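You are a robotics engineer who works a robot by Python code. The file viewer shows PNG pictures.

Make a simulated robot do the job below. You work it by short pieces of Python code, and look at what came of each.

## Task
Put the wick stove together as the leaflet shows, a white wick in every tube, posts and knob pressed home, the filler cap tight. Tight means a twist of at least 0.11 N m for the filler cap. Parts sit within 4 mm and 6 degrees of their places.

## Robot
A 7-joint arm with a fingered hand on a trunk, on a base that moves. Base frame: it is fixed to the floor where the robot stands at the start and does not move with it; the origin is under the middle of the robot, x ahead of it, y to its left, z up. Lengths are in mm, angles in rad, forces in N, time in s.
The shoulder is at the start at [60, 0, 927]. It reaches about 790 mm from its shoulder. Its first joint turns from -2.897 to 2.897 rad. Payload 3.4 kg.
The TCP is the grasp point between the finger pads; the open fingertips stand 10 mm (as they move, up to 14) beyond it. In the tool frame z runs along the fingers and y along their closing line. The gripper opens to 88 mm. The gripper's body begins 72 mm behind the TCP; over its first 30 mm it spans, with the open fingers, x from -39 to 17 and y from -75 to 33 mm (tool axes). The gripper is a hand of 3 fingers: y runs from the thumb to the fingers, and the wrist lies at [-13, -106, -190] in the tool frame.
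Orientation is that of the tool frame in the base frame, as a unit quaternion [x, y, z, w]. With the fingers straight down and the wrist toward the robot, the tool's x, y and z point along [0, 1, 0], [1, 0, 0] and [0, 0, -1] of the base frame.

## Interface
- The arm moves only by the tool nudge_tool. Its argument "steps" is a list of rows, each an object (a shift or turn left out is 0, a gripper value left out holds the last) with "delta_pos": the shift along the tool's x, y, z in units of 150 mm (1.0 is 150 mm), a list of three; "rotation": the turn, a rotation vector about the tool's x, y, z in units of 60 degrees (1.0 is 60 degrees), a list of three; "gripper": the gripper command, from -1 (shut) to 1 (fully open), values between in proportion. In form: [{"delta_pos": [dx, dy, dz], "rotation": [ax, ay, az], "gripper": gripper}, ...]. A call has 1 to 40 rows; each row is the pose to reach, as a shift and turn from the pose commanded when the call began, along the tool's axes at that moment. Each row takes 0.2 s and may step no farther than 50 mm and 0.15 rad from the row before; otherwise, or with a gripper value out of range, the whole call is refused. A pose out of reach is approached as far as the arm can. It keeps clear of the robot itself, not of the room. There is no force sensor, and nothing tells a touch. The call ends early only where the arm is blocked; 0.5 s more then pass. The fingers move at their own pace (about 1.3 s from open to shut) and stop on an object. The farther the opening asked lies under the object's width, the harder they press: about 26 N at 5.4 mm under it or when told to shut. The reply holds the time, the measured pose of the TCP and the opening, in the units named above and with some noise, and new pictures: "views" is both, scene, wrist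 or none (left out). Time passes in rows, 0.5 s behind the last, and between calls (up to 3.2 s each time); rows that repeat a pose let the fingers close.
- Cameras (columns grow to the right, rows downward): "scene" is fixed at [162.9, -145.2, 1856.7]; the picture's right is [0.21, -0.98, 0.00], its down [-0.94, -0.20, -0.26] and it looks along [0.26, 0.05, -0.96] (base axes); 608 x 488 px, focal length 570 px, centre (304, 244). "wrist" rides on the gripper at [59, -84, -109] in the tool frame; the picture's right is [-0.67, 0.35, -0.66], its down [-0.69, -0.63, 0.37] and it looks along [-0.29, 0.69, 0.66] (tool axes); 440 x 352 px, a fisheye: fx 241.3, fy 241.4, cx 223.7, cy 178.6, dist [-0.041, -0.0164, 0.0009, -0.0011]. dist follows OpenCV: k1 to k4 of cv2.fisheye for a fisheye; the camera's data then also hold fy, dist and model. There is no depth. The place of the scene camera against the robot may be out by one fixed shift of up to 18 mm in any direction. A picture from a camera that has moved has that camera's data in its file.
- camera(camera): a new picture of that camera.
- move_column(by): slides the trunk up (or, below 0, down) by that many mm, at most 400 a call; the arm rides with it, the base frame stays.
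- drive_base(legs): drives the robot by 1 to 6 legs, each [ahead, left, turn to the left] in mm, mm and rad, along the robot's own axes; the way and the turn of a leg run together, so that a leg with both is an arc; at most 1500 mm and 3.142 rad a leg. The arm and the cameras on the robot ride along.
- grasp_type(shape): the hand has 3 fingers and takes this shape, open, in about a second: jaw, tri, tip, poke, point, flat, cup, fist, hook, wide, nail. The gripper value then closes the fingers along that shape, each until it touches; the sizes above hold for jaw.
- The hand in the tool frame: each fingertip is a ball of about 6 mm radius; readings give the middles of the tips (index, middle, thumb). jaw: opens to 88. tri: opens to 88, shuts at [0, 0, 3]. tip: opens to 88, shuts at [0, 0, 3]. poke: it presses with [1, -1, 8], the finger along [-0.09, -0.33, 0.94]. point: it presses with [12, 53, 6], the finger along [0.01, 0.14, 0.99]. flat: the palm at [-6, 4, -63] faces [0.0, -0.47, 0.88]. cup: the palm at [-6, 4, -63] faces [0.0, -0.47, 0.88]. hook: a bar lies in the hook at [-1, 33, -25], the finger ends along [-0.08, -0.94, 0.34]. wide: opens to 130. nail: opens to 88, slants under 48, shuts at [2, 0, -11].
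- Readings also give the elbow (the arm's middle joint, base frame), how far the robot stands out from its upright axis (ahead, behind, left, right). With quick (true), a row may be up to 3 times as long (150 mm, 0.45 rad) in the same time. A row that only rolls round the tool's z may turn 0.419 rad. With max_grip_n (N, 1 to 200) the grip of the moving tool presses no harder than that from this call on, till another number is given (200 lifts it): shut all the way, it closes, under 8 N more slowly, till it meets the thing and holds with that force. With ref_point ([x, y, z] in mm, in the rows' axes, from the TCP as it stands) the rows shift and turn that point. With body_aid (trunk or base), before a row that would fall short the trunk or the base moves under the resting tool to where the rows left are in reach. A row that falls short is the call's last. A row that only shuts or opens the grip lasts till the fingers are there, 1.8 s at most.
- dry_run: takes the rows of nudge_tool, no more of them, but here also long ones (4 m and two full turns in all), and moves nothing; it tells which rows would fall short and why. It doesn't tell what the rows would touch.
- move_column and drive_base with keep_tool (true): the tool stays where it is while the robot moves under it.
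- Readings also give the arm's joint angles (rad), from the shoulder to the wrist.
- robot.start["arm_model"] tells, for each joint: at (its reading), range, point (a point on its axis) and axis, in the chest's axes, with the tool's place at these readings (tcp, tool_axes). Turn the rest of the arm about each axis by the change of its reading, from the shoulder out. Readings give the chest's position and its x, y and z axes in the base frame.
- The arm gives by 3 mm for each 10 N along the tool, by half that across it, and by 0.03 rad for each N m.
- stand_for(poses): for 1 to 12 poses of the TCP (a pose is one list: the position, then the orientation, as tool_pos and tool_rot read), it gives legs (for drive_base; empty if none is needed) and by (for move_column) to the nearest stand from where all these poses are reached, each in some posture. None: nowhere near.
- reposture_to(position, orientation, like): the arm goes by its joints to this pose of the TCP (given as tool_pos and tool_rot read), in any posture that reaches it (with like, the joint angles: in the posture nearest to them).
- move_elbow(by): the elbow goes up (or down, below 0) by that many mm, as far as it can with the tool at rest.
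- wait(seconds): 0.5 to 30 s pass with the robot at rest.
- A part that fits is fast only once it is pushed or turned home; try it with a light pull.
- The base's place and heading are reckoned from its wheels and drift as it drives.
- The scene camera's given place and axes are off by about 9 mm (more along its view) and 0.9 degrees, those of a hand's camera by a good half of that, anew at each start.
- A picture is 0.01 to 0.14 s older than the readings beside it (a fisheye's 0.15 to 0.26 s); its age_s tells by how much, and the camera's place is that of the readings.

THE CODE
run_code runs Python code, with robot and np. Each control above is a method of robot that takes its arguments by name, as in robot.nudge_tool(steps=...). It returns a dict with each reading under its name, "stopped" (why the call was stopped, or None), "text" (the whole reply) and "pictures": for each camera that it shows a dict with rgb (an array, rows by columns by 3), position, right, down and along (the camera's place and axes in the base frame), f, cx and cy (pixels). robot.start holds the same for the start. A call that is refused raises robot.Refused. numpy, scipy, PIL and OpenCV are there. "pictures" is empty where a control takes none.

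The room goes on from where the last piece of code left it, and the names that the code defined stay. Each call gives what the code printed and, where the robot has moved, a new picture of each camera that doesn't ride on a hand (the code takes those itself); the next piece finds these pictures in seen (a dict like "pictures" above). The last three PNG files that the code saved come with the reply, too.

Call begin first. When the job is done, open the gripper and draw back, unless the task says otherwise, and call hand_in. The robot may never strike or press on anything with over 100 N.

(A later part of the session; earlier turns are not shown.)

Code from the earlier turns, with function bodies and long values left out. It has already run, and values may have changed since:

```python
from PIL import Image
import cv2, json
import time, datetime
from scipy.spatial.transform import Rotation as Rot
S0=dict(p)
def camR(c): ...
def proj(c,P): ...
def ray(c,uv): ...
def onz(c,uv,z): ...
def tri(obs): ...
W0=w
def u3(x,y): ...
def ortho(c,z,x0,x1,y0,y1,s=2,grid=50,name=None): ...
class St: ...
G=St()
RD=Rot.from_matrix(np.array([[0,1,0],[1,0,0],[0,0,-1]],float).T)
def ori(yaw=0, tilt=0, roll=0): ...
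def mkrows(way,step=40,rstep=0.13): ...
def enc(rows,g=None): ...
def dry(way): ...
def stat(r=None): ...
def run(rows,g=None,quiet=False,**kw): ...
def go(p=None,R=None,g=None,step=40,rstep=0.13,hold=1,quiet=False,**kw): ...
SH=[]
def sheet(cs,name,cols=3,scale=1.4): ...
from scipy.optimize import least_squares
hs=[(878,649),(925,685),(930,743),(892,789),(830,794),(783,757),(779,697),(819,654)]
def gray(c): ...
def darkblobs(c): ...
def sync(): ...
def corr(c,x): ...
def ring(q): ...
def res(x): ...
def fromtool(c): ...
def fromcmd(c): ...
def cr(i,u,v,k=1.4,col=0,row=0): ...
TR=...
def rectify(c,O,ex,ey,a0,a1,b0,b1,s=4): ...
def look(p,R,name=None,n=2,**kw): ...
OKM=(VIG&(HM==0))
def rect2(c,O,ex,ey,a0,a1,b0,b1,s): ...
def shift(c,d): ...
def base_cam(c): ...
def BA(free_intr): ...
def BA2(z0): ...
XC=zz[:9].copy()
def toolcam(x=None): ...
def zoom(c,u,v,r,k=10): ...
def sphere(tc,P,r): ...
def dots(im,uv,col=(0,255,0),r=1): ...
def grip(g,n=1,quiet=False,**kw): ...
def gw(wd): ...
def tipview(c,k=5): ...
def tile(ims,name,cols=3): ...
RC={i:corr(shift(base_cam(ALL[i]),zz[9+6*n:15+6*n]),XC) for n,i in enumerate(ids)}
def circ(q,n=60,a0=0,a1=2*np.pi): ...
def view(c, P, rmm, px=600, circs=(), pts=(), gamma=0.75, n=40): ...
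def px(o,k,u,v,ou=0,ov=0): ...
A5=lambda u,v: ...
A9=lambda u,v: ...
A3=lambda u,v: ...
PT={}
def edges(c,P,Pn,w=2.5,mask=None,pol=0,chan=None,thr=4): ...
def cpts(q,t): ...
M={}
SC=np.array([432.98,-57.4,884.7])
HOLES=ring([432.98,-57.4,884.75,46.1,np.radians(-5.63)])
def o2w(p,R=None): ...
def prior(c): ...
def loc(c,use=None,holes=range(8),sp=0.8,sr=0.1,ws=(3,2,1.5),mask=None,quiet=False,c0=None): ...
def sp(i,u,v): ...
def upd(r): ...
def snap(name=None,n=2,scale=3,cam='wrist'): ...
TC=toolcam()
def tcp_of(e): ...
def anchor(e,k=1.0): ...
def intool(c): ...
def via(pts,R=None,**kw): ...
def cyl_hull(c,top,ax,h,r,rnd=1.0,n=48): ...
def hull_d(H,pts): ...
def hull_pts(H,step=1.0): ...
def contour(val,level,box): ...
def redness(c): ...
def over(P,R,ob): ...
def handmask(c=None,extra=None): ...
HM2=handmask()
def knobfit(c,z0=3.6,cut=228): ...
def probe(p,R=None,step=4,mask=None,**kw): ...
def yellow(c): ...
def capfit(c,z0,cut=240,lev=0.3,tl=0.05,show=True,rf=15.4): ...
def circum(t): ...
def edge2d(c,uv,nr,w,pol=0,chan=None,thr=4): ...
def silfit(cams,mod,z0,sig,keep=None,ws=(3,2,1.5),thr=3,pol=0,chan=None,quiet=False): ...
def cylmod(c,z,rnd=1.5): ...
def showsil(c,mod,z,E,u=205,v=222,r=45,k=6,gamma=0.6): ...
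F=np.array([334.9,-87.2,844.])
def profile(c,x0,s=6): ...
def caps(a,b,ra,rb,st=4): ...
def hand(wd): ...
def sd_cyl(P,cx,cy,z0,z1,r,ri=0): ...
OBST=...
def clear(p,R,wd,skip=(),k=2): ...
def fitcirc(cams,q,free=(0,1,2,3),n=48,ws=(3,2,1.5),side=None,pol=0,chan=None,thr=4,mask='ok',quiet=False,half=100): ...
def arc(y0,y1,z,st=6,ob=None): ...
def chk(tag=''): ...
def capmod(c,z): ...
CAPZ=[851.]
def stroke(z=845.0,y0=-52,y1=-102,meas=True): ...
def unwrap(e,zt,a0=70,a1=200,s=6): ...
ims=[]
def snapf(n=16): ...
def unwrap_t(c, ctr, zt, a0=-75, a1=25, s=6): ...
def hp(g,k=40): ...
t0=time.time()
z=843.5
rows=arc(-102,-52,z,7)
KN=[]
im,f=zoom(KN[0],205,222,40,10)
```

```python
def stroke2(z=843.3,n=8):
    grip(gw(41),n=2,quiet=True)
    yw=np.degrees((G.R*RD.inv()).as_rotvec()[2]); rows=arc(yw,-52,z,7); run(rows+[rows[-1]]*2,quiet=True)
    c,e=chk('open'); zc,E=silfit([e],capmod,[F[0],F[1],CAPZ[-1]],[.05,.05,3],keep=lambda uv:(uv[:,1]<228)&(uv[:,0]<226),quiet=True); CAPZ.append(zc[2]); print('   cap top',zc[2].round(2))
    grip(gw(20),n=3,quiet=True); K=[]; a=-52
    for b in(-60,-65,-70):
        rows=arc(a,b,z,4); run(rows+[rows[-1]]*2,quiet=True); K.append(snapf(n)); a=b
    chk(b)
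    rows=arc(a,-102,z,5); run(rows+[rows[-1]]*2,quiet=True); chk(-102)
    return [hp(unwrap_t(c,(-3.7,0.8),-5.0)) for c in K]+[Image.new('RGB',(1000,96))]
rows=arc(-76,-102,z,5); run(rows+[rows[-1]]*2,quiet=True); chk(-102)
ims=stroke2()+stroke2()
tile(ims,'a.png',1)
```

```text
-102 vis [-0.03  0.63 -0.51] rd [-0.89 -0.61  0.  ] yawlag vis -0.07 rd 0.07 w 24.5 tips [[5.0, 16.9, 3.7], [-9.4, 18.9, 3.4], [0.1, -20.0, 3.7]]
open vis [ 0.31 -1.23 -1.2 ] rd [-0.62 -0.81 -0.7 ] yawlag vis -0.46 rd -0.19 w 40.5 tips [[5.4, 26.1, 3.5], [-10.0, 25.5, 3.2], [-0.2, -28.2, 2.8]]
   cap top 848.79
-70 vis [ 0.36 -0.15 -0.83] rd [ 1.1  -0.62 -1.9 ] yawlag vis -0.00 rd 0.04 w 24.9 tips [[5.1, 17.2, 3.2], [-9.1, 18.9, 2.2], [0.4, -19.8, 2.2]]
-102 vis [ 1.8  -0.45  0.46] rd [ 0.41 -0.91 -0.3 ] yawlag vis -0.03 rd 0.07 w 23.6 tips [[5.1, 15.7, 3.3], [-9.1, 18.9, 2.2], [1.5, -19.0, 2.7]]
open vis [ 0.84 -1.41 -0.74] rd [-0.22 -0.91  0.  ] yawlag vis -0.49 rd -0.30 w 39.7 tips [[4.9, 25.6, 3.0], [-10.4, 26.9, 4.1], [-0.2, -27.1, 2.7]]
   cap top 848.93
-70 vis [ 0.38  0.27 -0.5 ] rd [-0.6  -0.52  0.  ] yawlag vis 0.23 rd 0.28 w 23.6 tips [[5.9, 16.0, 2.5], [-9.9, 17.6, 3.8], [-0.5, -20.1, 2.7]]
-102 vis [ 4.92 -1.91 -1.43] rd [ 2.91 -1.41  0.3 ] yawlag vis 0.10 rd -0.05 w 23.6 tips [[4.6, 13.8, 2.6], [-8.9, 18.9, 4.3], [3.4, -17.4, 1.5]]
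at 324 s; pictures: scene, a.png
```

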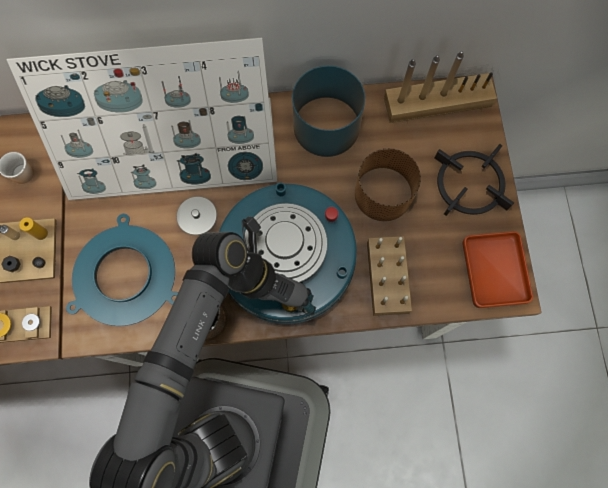

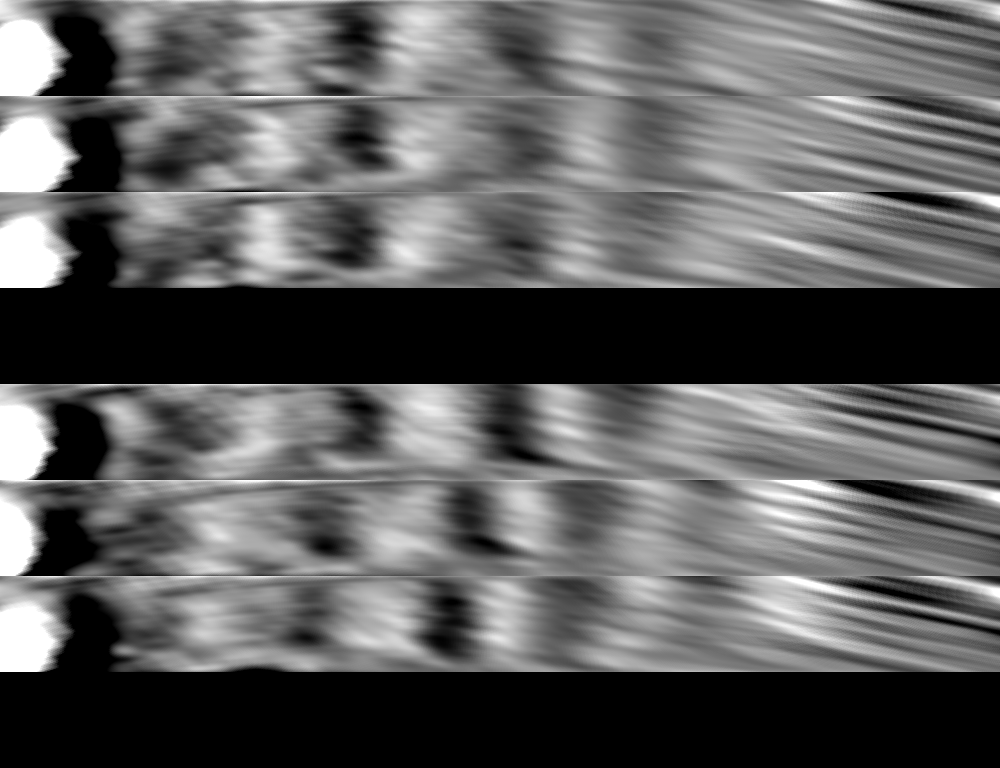

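```python
grip(gw(41),n=2,quiet=True); chk('released')
rows=arc(-102,-52,z,7); run(rows+[rows[-1]]*2,quiet=True); c,e=chk('open'); print(e['d'][:3],np.degrees(e['d'][3:]))
K=[snapf(8)]
sc=snap(n=3,cam='scene')
tile([Image.fromarray(np.clip(128+2*(sc['rgb'].astype(float)-S0['rgb']),0,255).astype(np.uint8)).crop((200,170,380,330)).resize((720,640))],'b.png')
grip(gw(18),n=3,quiet=True,max_grip_n=20); chk('gripped'); K.append(snapf(8)); a=-52
for b in(-56,-60,-64,-68):
    rows=arc(a,b,z,2); run(rows+[rows[-1]]*2,quiet=True); K.append(snapf(8)); a=b; chk(b)
    if np.degrees((G.mR*G.R.inv()).as_rotvec()[2])>0.55 or np.linalg.norm(G.mp-G.p)>3.5: break
tile([hp(unwrap_t(c,(-3.7,0.8),-5.0)) for c in K],'a.png',1)
```

```text
released vis [ 1.22 -2.17 -1.11] rd [ 0.21 -0.41 -0.9 ] yawlag vis -0.18 rd -0.29 w 40.5 tips [[5.2, 25.9, 4.9], [-9.3, 26.2, 2.8], [-0.3, -26.6, 2.3]]
open vis [ 0.89 -1.07 -0.71] rd [-0.92 -0.31 -0.3 ] yawlag vis -0.30 rd -0.08 w 40.5 tips [[5.2, 25.9, 4.9], [-9.3, 26.2, 2.8], [-0.3, -26.6, 2.3]]
[ 1.74 -1.29  0.42] [ 0.07 -0.05 -0.14]
gripped vis [ 0.62  0.54 -1.14] rd [ 0.18  0.09 -1.  ] yawlag vis -0.19 rd -0.19 w 26.0 tips [[5.0, 16.5, 3.4], [-9.3, 19.2, 1.9], [0.5, -19.0, 2.6]]
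-56 vis [ 0.81  1.12 -1.01] rd [ 0.48  0.27 -0.8 ] yawlag vis 0.27 rd 0.08 w 25.3 tips [[6.9, 16.4, 2.7], [-9.3, 19.2, 1.9], [-1.4, -19.6, 1.9]]
-60 vis [ 1.57  1.85 -1.36] rd [-0.4   0.76 -0.6 ] yawlag vis 0.21 rd 0.13 w 24.7 tips [[6.5, 16.2, 2.9], [-9.3, 19.2, 1.9], [0.3, -18.3, 1.9]]
-64 vis [ 1.81  1.87 -1.04] rd [-0.17  1.06 -0.5 ] yawlag vis 0.23 rd 0.02 w 24.7 tips [[6.5, 16.2, 2.9], [-8.6, 19.7, 2.6], [0.9, -18.4, 1.8]]
-68 vis [ 2.64  1.46 -1.18] rd [1.87 2.27 0.2 ] yawlag vis 0.36 rd 0.26 w 24.6 tips [[6.5, 16.2, 2.9], [-8.6, 19.7, 2.6], [0.9, -18.4, 1.8]]
at 333 s; pictures: scene, b.png, a.png
```

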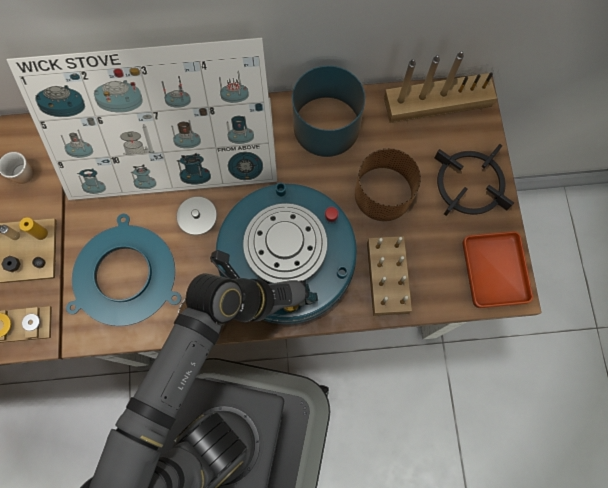

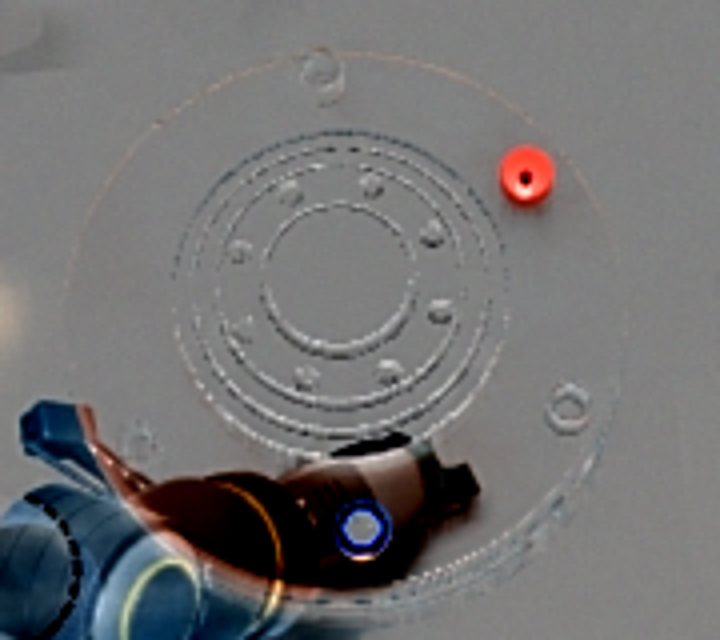

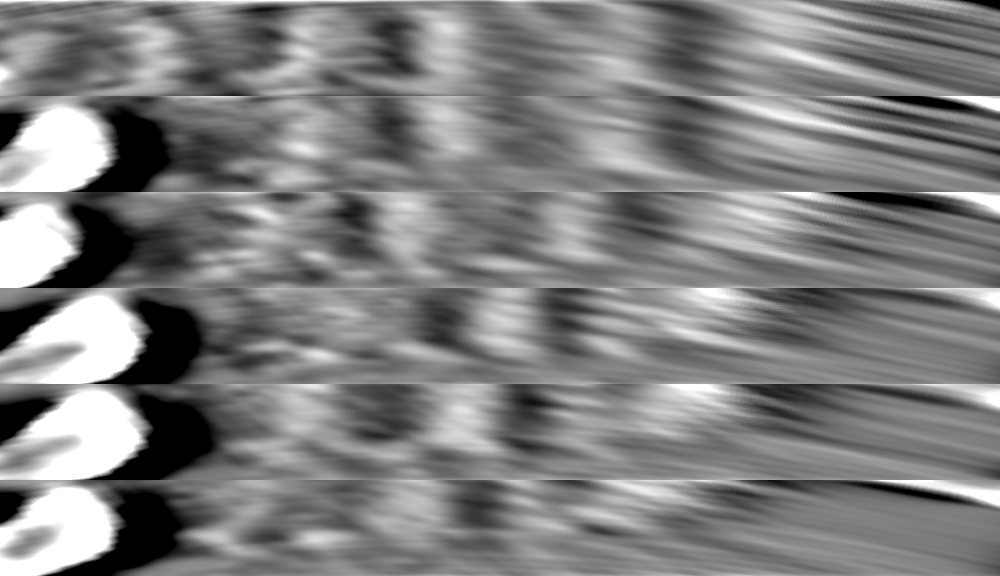

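```python
c1,e1=chk('loaded'); grip(gw(41),n=3,quiet=True); c2,e2=chk('free')
dr=(tcp_of(e1)[1]*tcp_of(e2)[1].inv()).as_rotvec(); print('spring-back deg',np.degrees(dr),'Nm',dr[2]/0.03,tcp_of(e1)[0]-tcp_of(e2)[0])
go(G.p+[0,0,100],step=25,max_grip_n=200)
i0=len(SH)
for p_,R_ in [([380,-80,1000],ori(0)),([420,-120,970],ori(40))]:
    c=look(p_,R_); e=loc(c,mask=HM2,sp=2,sr=0.3)
    zc,E=silfit([e],capmod,[F[0],F[1],848.5],[1,1,1]); 
tile([view(e,F,40,600),view(e,SC,140,900,[M['s3'],M['sockL'],M['sockR'],M['sockB']])],'a.png')
```

```text
loaded vis [ 2.64  1.48 -1.19] rd [1.87 2.27 0.2 ] yawlag vis 0.36 rd 0.26 w 24.6 tips [[6.5, 16.2, 2.9], [-8.6, 19.7, 2.6], [0.9, -18.4, 1.8]]
free vis [ 0.94 -1.14 -0.69] rd [-1.43  0.37  0.3 ] yawlag vis -0.12 rd -0.10 w 41.4 tips [[5.0, 25.9, 3.1], [-9.0, 26.7, 3.2], [-0.3, -27.5, 2.4]]
spring-back deg [-0.   -0.05  0.48] Nm 0.277149954316773 [ 1.7   2.62 -0.5 ]
t=336.2 pos=[336.6, -85.2, 943.5] err=[-1.43 -0.13  0.  ] rerr=[-0.16  0.2  -0.1 ] w=41.4 q=[0.623, -0.473, 0.419, 1.82, -0.346, 1.389, 0.976] stop=None
t=338.9 pos=[381.7, -80.8, 999.7] err=[ 1.7 -0.8 -0.3] rerr=[-0.24  0.4  -0.24] w=41.4 q=[0.188, -0.312, -0.147, 1.543, 0.157, 1.302, -0.335] stop=None
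loc 158 [ 1.1   1.26 -0.64] [-0.08  0.05 -0.1 ] n 185 8 med 0.09
sil [334.88 -87.   848.28] n 47 med 0.11
t=340.8 pos=[421.6, -120.8, 968.6] err=[ 1.6 -0.8 -1.4] rerr=[ 0.25  0.26 -0.16] w=41.4 q=[0.194, 0.098, -0.457, 1.246, 0.67, 1.625, -1.237] stop=None
loc 159 [-0.52  0.62 -0.09] [ 0.08  0.02 -0.01] n 201 8 med 0.1
sil [333.91 -86.65 847.09] n 53 med 0.55
at 341 s; pictures: scene, a.png
```

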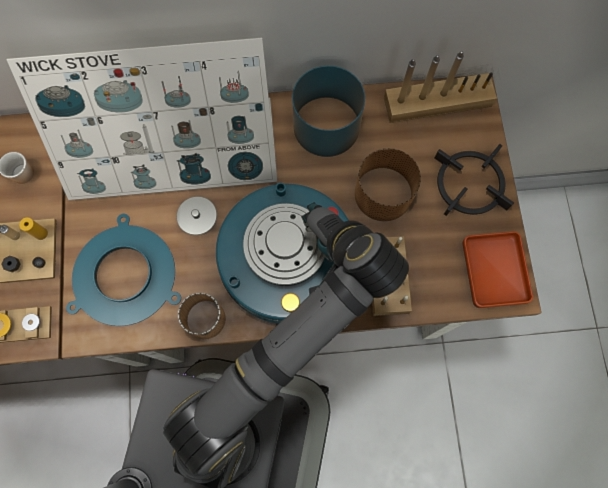

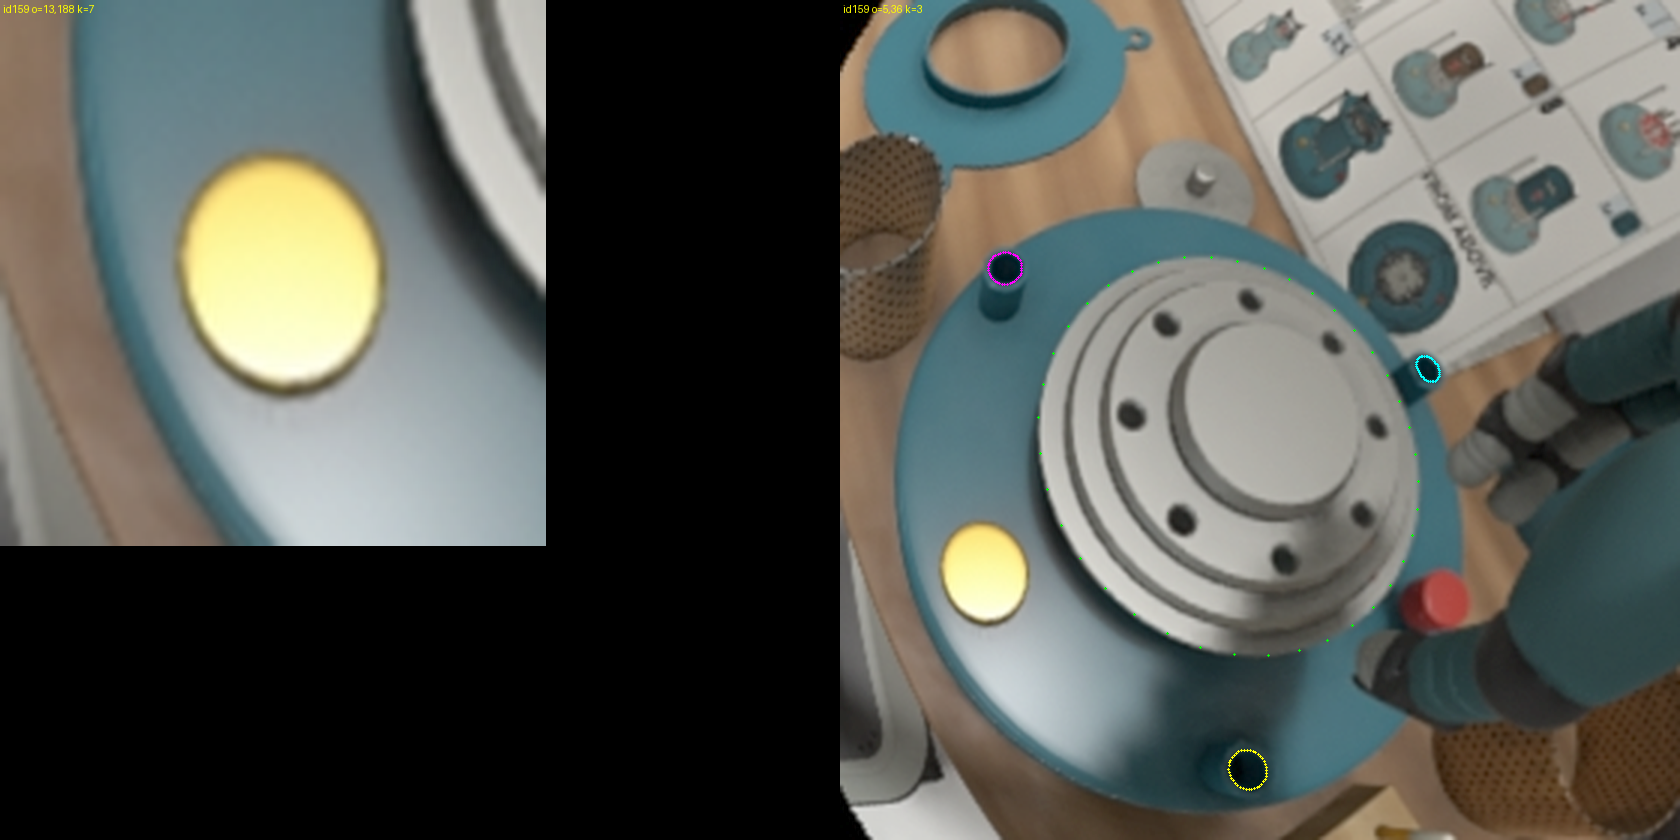

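```python
OBST['cap']=(F[0],F[1],832,849,16.5)
RC[0]=RC.get(0) or prior(SH[0])
for n,ob in dict(p1=[sp(42,1657,134),sp(43,438,632),(RC[0],u3(771,273)),(RC[6],cr(6,978,590,col=1,row=1))],p2=[sp(42,1676,162),sp(43,455,658),(RC[0],u3(805,304)),(RC[6],cr(6,997,594,col=1,row=1))],p3=[sp(42,1696,186),sp(44,935,504),(RC[0],u3(841,334)),(RC[6],cr(6,1012,603,col=1,row=1))]).items():
    PT[n],e=tri(ob); print(n,PT[n],e)
WV=[RC[i] for i in (0,2,6,40,42,43)]
def tubemod(c,z): return cyl_hull(c,np.array([z[0],z[1],z[2]]),[0,0,-1],z[2]-760.5,z[3],0.2)
tq={}
for nm,q,cams in [('shield',[727,-73,865,68],WV),('outer',[600,-218,850,56],[RC[i] for i in (0,42,43,44,45)]),('inner',[283,66,850,38],[RC[i] for i in (1,3,4,7,28,30)])]:
    tq[nm],E=silfit(cams,tubemod,q,[20,20,20,8],keep=lambda uv:OKM[np.clip(uv[:,1].astype(int),0,351),np.clip(uv[:,0].astype(int),0,439)]&(uv[:,0]>2)&(uv[:,1]>2)&(uv[:,1]<349),ws=(8,6,4,3,2,1.5),thr=5)
ims=[]
for nm,ii in (('shield',(40,42)),('outer',(43,45)),('inner',(4,30))):
    for i in ii:
        q=tq[nm]; ims.append(view(RC[i],[q[0],q[1],810],110,600,[q,[q[0],q[1],760.5,q[3]]]))
tile(ims,'a.png')
```

```text
p1 [ 800.59 -219.96  934.95] [1.03, 0.84, 1.11, 2.8]
p2 [ 819.71 -262.48  935.45] [0.56, 0.24, 0.18, 0.38]
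p3 [ 830.02 -304.95  938.07] [0.98, 1.37, 0.35, 0.05]
sil [727.27 -78.19 877.15  68.53] n 1022 med 0.19
sil [ 601.38 -219.99  850.99   57.24] n 818 med 0.34
sil [284.11  68.06 834.89  36.43] n 567 med 0.43
at 341 s; pictures: a.png
```

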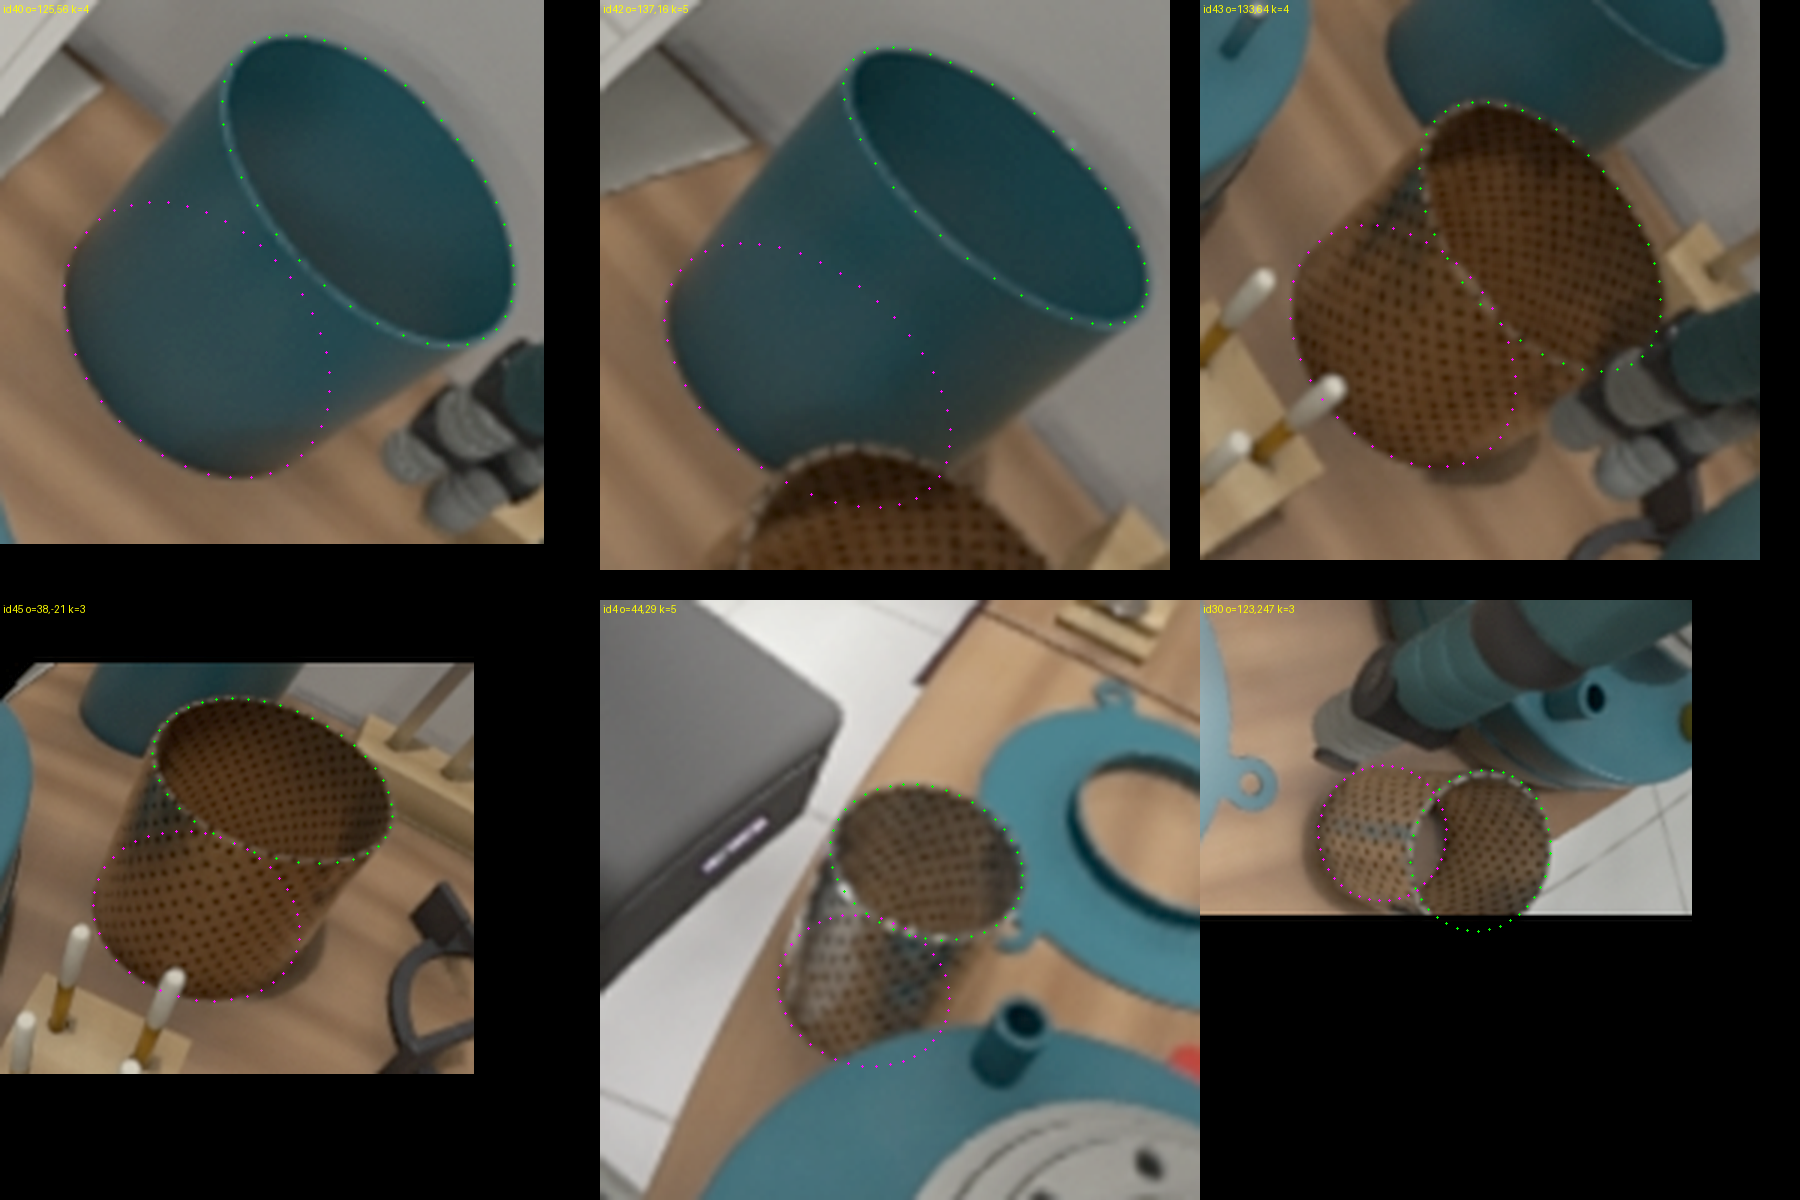

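```python
for nm in tq: OBST[nm]=(tq[nm][0],tq[nm][1],760,tq[nm][2],tq[nm][3],tq[nm][3]-2)
P3=list(HOLES)+[M['SL'],M['SB'],M['SR'],M['fill'][:3],M['stem'][:3],M['knob'][:3],M['cap'][:3]+[-1.3,0,1.5],PT['p1'],PT['p2'],PT['p3'],TR,[tq['shield'][0],tq['shield'][1],877],[336.7,247.1,763]]
U=[u3(*h) for h in hs]+[u3(701,843),u3(841,563),u3(1026,815),u3(871,906),u3(994,641),u3(577,744),u3(1313,886),u3(1240,181),u3(1313,169),u3(1384,157),u3(786,114),u3(986,296),u3(371,826)]
P3=np.array(P3,float); U=np.array(U)
s=least_squares(lambda d:np.r_[((proj(shift(S0,d),P3)-U)/0.4).ravel(),d[:3]/15,d[3:]/0.02],np.zeros(6),loss='soft_l1'); SD=s.x; print(SD[:3],np.degrees(SD[3:]),np.linalg.norm(proj(shift(S0,SD),P3)-U,axis=1))
SCAM=shift(S0,SD)
def scene(n=2):
    c=dict(SCAM); c['rgb']=np.mean([robot.camera(camera='scene')['pictures']['scene']['rgb'].astype(float) for _ in range(n)],0).round().astype(np.uint8); c['id']='s'; return c
nn=np.array([np.cos(np.radians(17)),np.sin(np.radians(17)),0]); ll=np.array([-nn[1],nn[0],0])
def uvw(P): return np.array([P@nn,P@ll,P[2]])
for nm,uv,z in [('near R',(1622,938),760),('near L',(186,1073),760),('far R',(1478,218),790),('far mid',(850,273),760),('far',(1120,252),760),('base bottom',(1700,560),0),('base top',(1690,522),90),('leg',(1270,1018),0),('legL',(552,1085),0),('legL2',(445,1098),0)]:
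    P=onz(SCAM,u3(*uv),z); print(nm,P,uvw(P))
for n in('p1','p2','p3'): print(uvw(PT[n]))
print(uvw(SC))
```

```text
[ -2.73  -6.6  -14.68] [ 0.43 -0.95 -0.39] [0.22 0.31 0.07 0.31 0.13 0.44 0.64 0.27 0.47 0.33 1.54 0.25 0.42 0.04 0.88 0.41 0.84 1.55 2.79 0.59 0.5 ]
near R [ 424.8  -553.52  760.  ] [ 244.4  -653.53  760.  ]
near L [161.11 315.85 760.  ] [246.42 254.95 760.  ]
far R [ 907.06 -399.4   790.  ] [ 750.65 -647.15  790.  ]
far mid [794.8   28.29 760.  ] [ 768.35 -205.32  760.  ]
far [ 849.82 -158.07  760.  ] [ 766.47 -399.63  760.  ]
base bottom [1068.85 -885.59    0.  ] [  763.23 -1159.4      0.  ]
base top [1067.56 -835.58   90.  ] [  776.61 -1111.19    90.  ]
leg [ 449.3  -474.94    0.  ] [ 290.81 -585.55    0.  ]
legL [227.48 259.77   0.  ] [293.49 181.91   0.  ]
legL2 [191.75 367.25   0.  ] [290.75 295.14   0.  ]
[ 701.29 -444.42  934.95]
[ 707.15 -490.67  935.45]
[ 704.59 -534.3   938.07]
[ 397.28 -181.48  884.7 ]
at 341 s; pictures: none, as the robot has not moved
```

```python
W0c=prior(W0|{'meas':(np.array(robot.start['tool_pos']),Rot.from_quat(robot.start['tool_rot']))})
for nm,a,b in [('bumper',(980,1163),(140,750)),('legfoot',(1270,1018),(347,771))]:
    P,e=tri([(SCAM,u3(*a)),(W0c,u3(*b))]); print(nm,P,uvw(P),e)
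def pose(p,R): return list(map(float,p))+list(map(float,R.as_quat()))
ps=[pose([*PT[n][:2],z],ori(10)) for n in('p1','p3') for z in (912,975)]
print(robot.stand_for(poses=ps)['text'])
ps+=[pose([*M['S'+n][:2],985],ori(y)) for n,y in(('L',60),('R',40),('B',50))]
print(robot.stand_for(poses=ps)['text'])
c=scene(); Image.fromarray(c['rgb']).crop((60,310,500,488)).resize((1760,712),Image.LANCZOS).save('a.png')
```

```text
bumper [ 231.69 -196.89   50.15] [ 164.   -256.03   50.15] [1.95, 1.12]
legfoot [ 458.76 -489.58  -60.8 ] [ 295.58 -602.32  -60.8 ] [1.22, 0.76]
legs: [[375.0, -225.0, 0.0], [0.0, 0.0, 0.524]]
by: 0.0
legs: [[150.0, -450.0, 0.0]]
by: 300.0
at 341 s; pictures: scene, a.png
```

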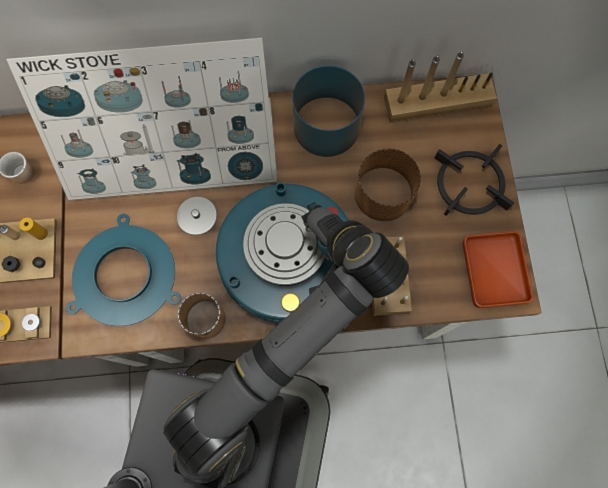

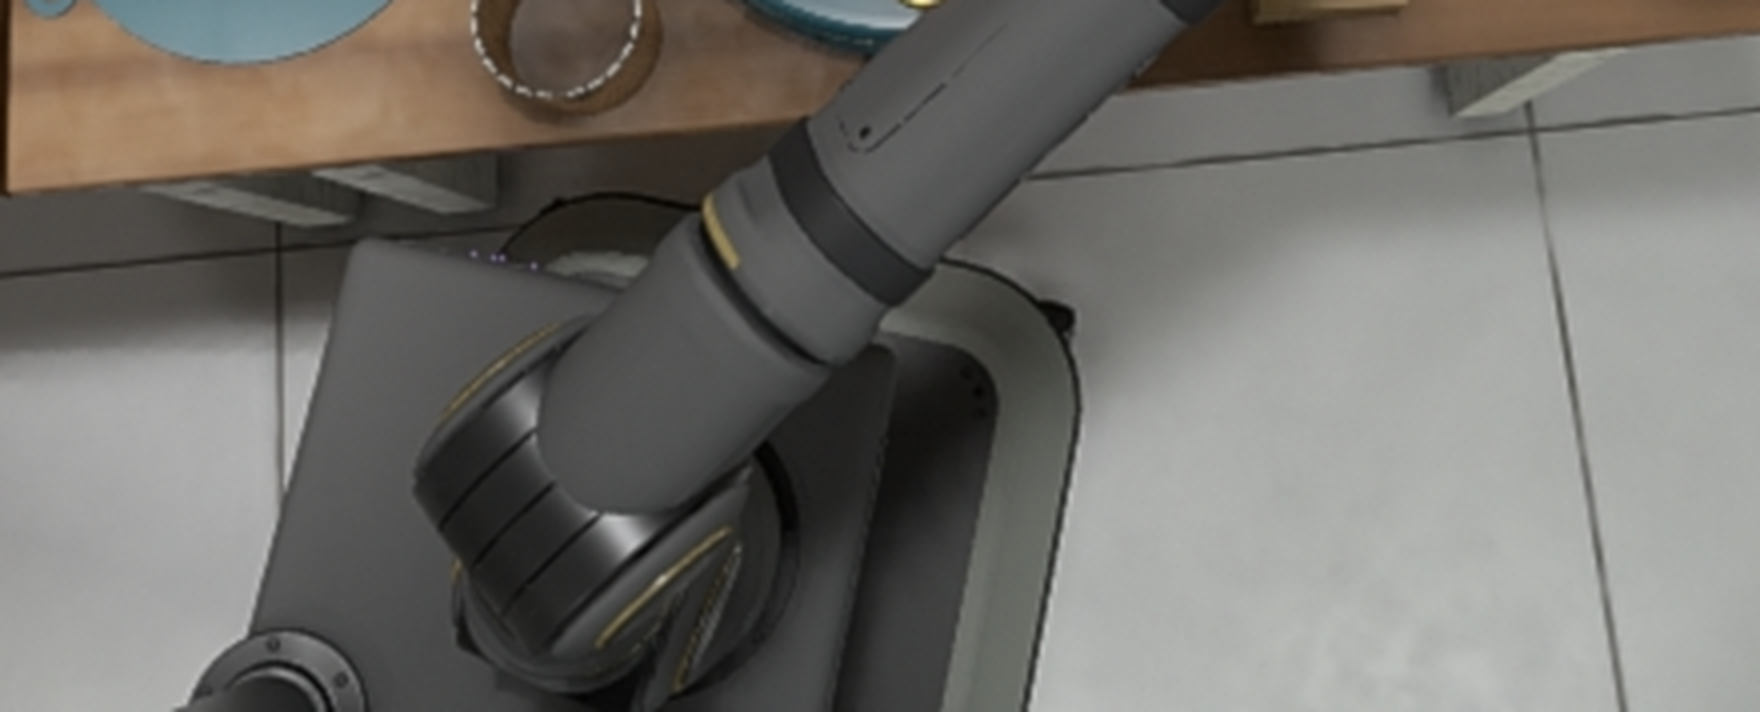

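```python
print(uvw(onz(W0c,u3(790,920),0)))
r=robot.move_column(by=130); upd(r); sync(); print(stat())
r=robot.drive_base(legs=[[0,0,0.297],[0,-400,0],[18,0,0]]); upd(r); sync(); print(r['text'])
```

```text
[  235.98 -1695.38     0.  ]
t=342.9 pos=[419.5, -120.5, 1099.4] err=[0. 0. 0.] rerr=[0. 0. 0.] w=41.4 q=[0.213, 0.094, -0.435, 1.25, 0.665, 1.623, -1.237] stop=None
t: 347.0
tool_pos: [569.3, -368.8, 1099.0]
tool_rot: [0.29, 0.957, -0.001, -0.003]
width: 41.4
shape: jaw
fingertips: [[5.0, 25.9, 3.1], [-9.1, 27.0, 2.6], [-0.3, -27.5, 2.4]]
joint angles: [0.213, 0.098, -0.436, 1.244, 0.667, 1.625, -1.236]
elbow: [246.4, -365.1, 1179.3]
trunk travel left (down, up): [-400.0, 190.0]
robot x, y, heading: [132.7, -366.5, 0.285]
stands out: [474.0, 278.0, 281.0, 276.0]
chest position: [131.5, -371.9, 925.9]
chest axes: [[0.9587, 0.2844, 0.0003], [-0.2844, 0.9587, -0.0003], [-0.0004, 0.0002, 1.0]]
at 347 s; pictures: scene
```

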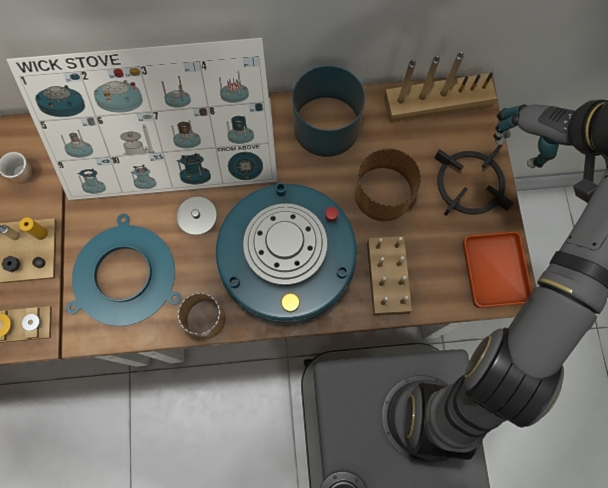

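```python
def coarse(c,holes=range(8)):
    c0=prior(c); b=darkblobs(c); best=None
    for dx in np.arange(-24,25,2.):
        for dy in np.arange(-24,25,2.):
            uv=proj(c0,HOLES[list(holes)]-[dx,dy,0]); sc=np.minimum(np.linalg.norm(uv[:,None]-b[None,:,:2],axis=2).min(1),5).sum()
            if best is None or sc<best[0]: best=(sc,dx,dy)
    print('coarse',best); return shift(c0,np.r_[best[1],best[2],0,0,0,0])
def fitT(pairs):
    # pairs: (raw picture, localised camera)
    A=[];B=[];yw=[]
    for c,e in pairs:
        o=corr(base_cam(c),XC); A.append(o['position']); B.append(e['position']); yw.append(Rot.from_matrix(camR(e)@camR(o).T).as_rotvec())
    print('rot',np.degrees(yw)); rv=np.r_[0,0,np.mean(yw,0)[2]]; t=np.array(B)-Rot.from_rotvec(rv).apply(A); print('t',t)
    old=G.T.copy(); G.T=np.r_[t.mean(0),rv]; upd(G.last); print('T',G.T[:3],np.degrees(G.T[5]))
go([480,-200,1050],ori(50))
prs=[]
for p_,R_ in [([440,-100,990],ori(50)),([430,-60,990],ori(75)),([400,-90,1000],ori(25))]:
    c=look(p_,R_); e=loc(c,mask=HM2,sp=5,sr=1,ws=(5,3,2,1.5),c0=coarse(c)); prs.append((c,e))
fitT(prs); G.p,G.R=tcp_of(e); print(stat())
```

```text
t=348.6 pos=[479.6, -200.1, 1048.7] err=[-0.4 -0.1 -1.3] rerr=[ 0.03 -0.25  0.38] w=41.3 q=[-0.002, -0.379, -0.012, 1.874, 0.382, 1.119, -0.677] stop=None
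t=350.5 pos=[438.6, -101.3, 991.6] err=[-1.4 -1.3  1.6] rerr=[ 0.03 -0.25  0.38] w=41.3 q=[-0.058, -0.375, 0.278, 2.044, 0.328, 0.843, -0.384] stop=None
coarse (np.float64(9.3975950323369), np.float64(-2.0), np.float64(-4.0))
loc 160 [ 2.27  0.97 -1.08] [-0.08  0.05  0.5 ] n 195 8 med 0.1
t=351.9 pos=[429.7, -59.9, 990.1] err=[-0.3  0.1  0.1] rerr=[ 0.1  -0.13  0.18] w=41.3 q=[-0.201, -0.201, 0.178, 1.906, 0.503, 0.948, -0.834] stop=None
coarse (np.float64(10.185508377789121), np.float64(0.0), np.float64(-4.0))
loc 161 [-0.28  0.04 -0.7 ] [-0.13 -0.02  0.08] n 194 7 med 0.09
t=354.0 pos=[397.8, -89.6, 999.9] err=[-2.2  0.4 -0.1] rerr=[ 0.13 -0.22 -0.25] w=41.3 q=[0.157, -0.557, 0.627, 2.054, 0.134, 0.929, 0.307] stop=None
coarse (np.float64(5.7211989249831285), np.float64(0.0), np.float64(-2.0))
loc 162 [ 1.12 -1.34 -0.45] [ 0.06 -0.02  0.41] n 203 8 med 0.1
rot [[-0.08  0.05  0.5 ]
 [-0.13 -0.02  0.08]
 [ 0.06 -0.02  0.41]]
t [[-0.46 -5.   -1.08]
 [-1.   -5.99 -0.7 ]
 [ 0.69 -5.05 -0.45]]
T [-0.25 -5.35 -0.74] 0.3270570687837846
t=354.0 pos=[397.8, -89.6, 999.9] err=[-1.06 -0.17 -0.9 ] rerr=[-0.05 -0.12 -0.19] w=41.3 q=[0.157, -0.557, 0.627, 2.054, 0.134, 0.929, 0.307] stop=None
at 354 s; pictures: scene
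```

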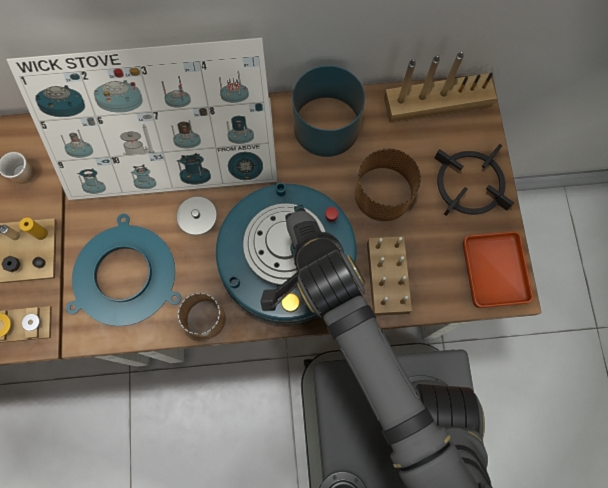

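```python
def column(by):
    r=robot.move_column(by=by,keep_tool=True); p0=G.mp.copy(); upd(r); d=G.mp-p0
    if r['stopped'] or np.linalg.norm(d)>4: print('column',r['stopped'],d); sync()
    print('chest',r['chest position'],'q',r['joint angles'])
go([640,-250,1030],ori(17)); column(160)
for p_,R_ in [([*PT['p3'][:2],912],ori(17)),([*PT['p3'][:2],990],ori(17)),([*PT['p1'][:2],912],ori(17)),([*PT['p1'][:2],990],ori(17))]: print(dry([(p_,R_)]).split('\n')[0][:150])
i0=len(SH)
for p_,R_ in [([750,-300,990],ori(17)),([720,-330,930],ori(20)),([730,-250,950],ori(-10)),([735,-330,980],ori(45))]:
    print(uvw(np.array(p_)),clear(p_,R_,42)); look(p_,R_)
sheet(SH[i0:],'a.png',2,2)
```

```text
t=356.4 pos=[639.7, -248.5, 1030.4] err=[ 0.85 -0.19 -0.34] rerr=[-0.21  0.3  -0.  ] w=41.3 q=[0.333, 0.059, 0.236, 1.508, 0.058, 0.939, -0.122] stop=None
chest [130.3, -371.6, 1087.1] q [0.346, 0.145, 0.255, 1.932, 0.063, 0.433, -0.157]
every row is in reach
every row is in reach
every row is in reach
every row is in reach
[ 629.52 -506.17  990.  ] [(159.9, 'thumb', 'outer'), (176.3, 'fing', 'shield')]
t=360.8 pos=[751.0, -299.7, 990.6] err=[ 2.44 -0.75 -0.14] rerr=[-0.21  0.3   0.07] w=41.3 q=[0.429, 0.586, 0.232, 1.45, 0.073, 0.499, -0.33] stop=None
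[ 592.06 -526.09  930.  ] [(115.5, 'thumb', 'outer'), (131.3, 'fing', 'outer')]
t=361.9 pos=[718.5, -330.3, 930.0] err=[ 0.12 -1.54 -0.74] rerr=[-0.41  0.01  0.12] w=41.3 q=[0.634, 0.606, 0.375, 1.665, 0.145, 0.314, -0.567] stop=None
[ 625.01 -452.51  950.  ] [(102.0, 'thumb', 'outer'), (116.8, 'thumb', 'shield')]
t=363.8 pos=[729.6, -248.8, 949.3] err=[ 0.75  0.02 -1.44] rerr=[-0.13  0.34  0.1 ] w=41.3 q=[-0.325, 0.634, -0.476, 1.578, -0.023, 0.403, 0.499] stop=None
[ 606.4  -530.47  980.  ] [(164.9, 'fing', 'outer'), (165.6, 'thumb', 'outer')]
t=366.1 pos=[734.1, -328.8, 981.4] err=[0.71 0.05 0.66] rerr=[-0.27  0.24 -0.06] w=41.3 q=[0.74, 0.716, 0.503, 1.344, 0.25, 0.745, -1.058] stop=None
at 366 s; pictures: scene, a.png
```

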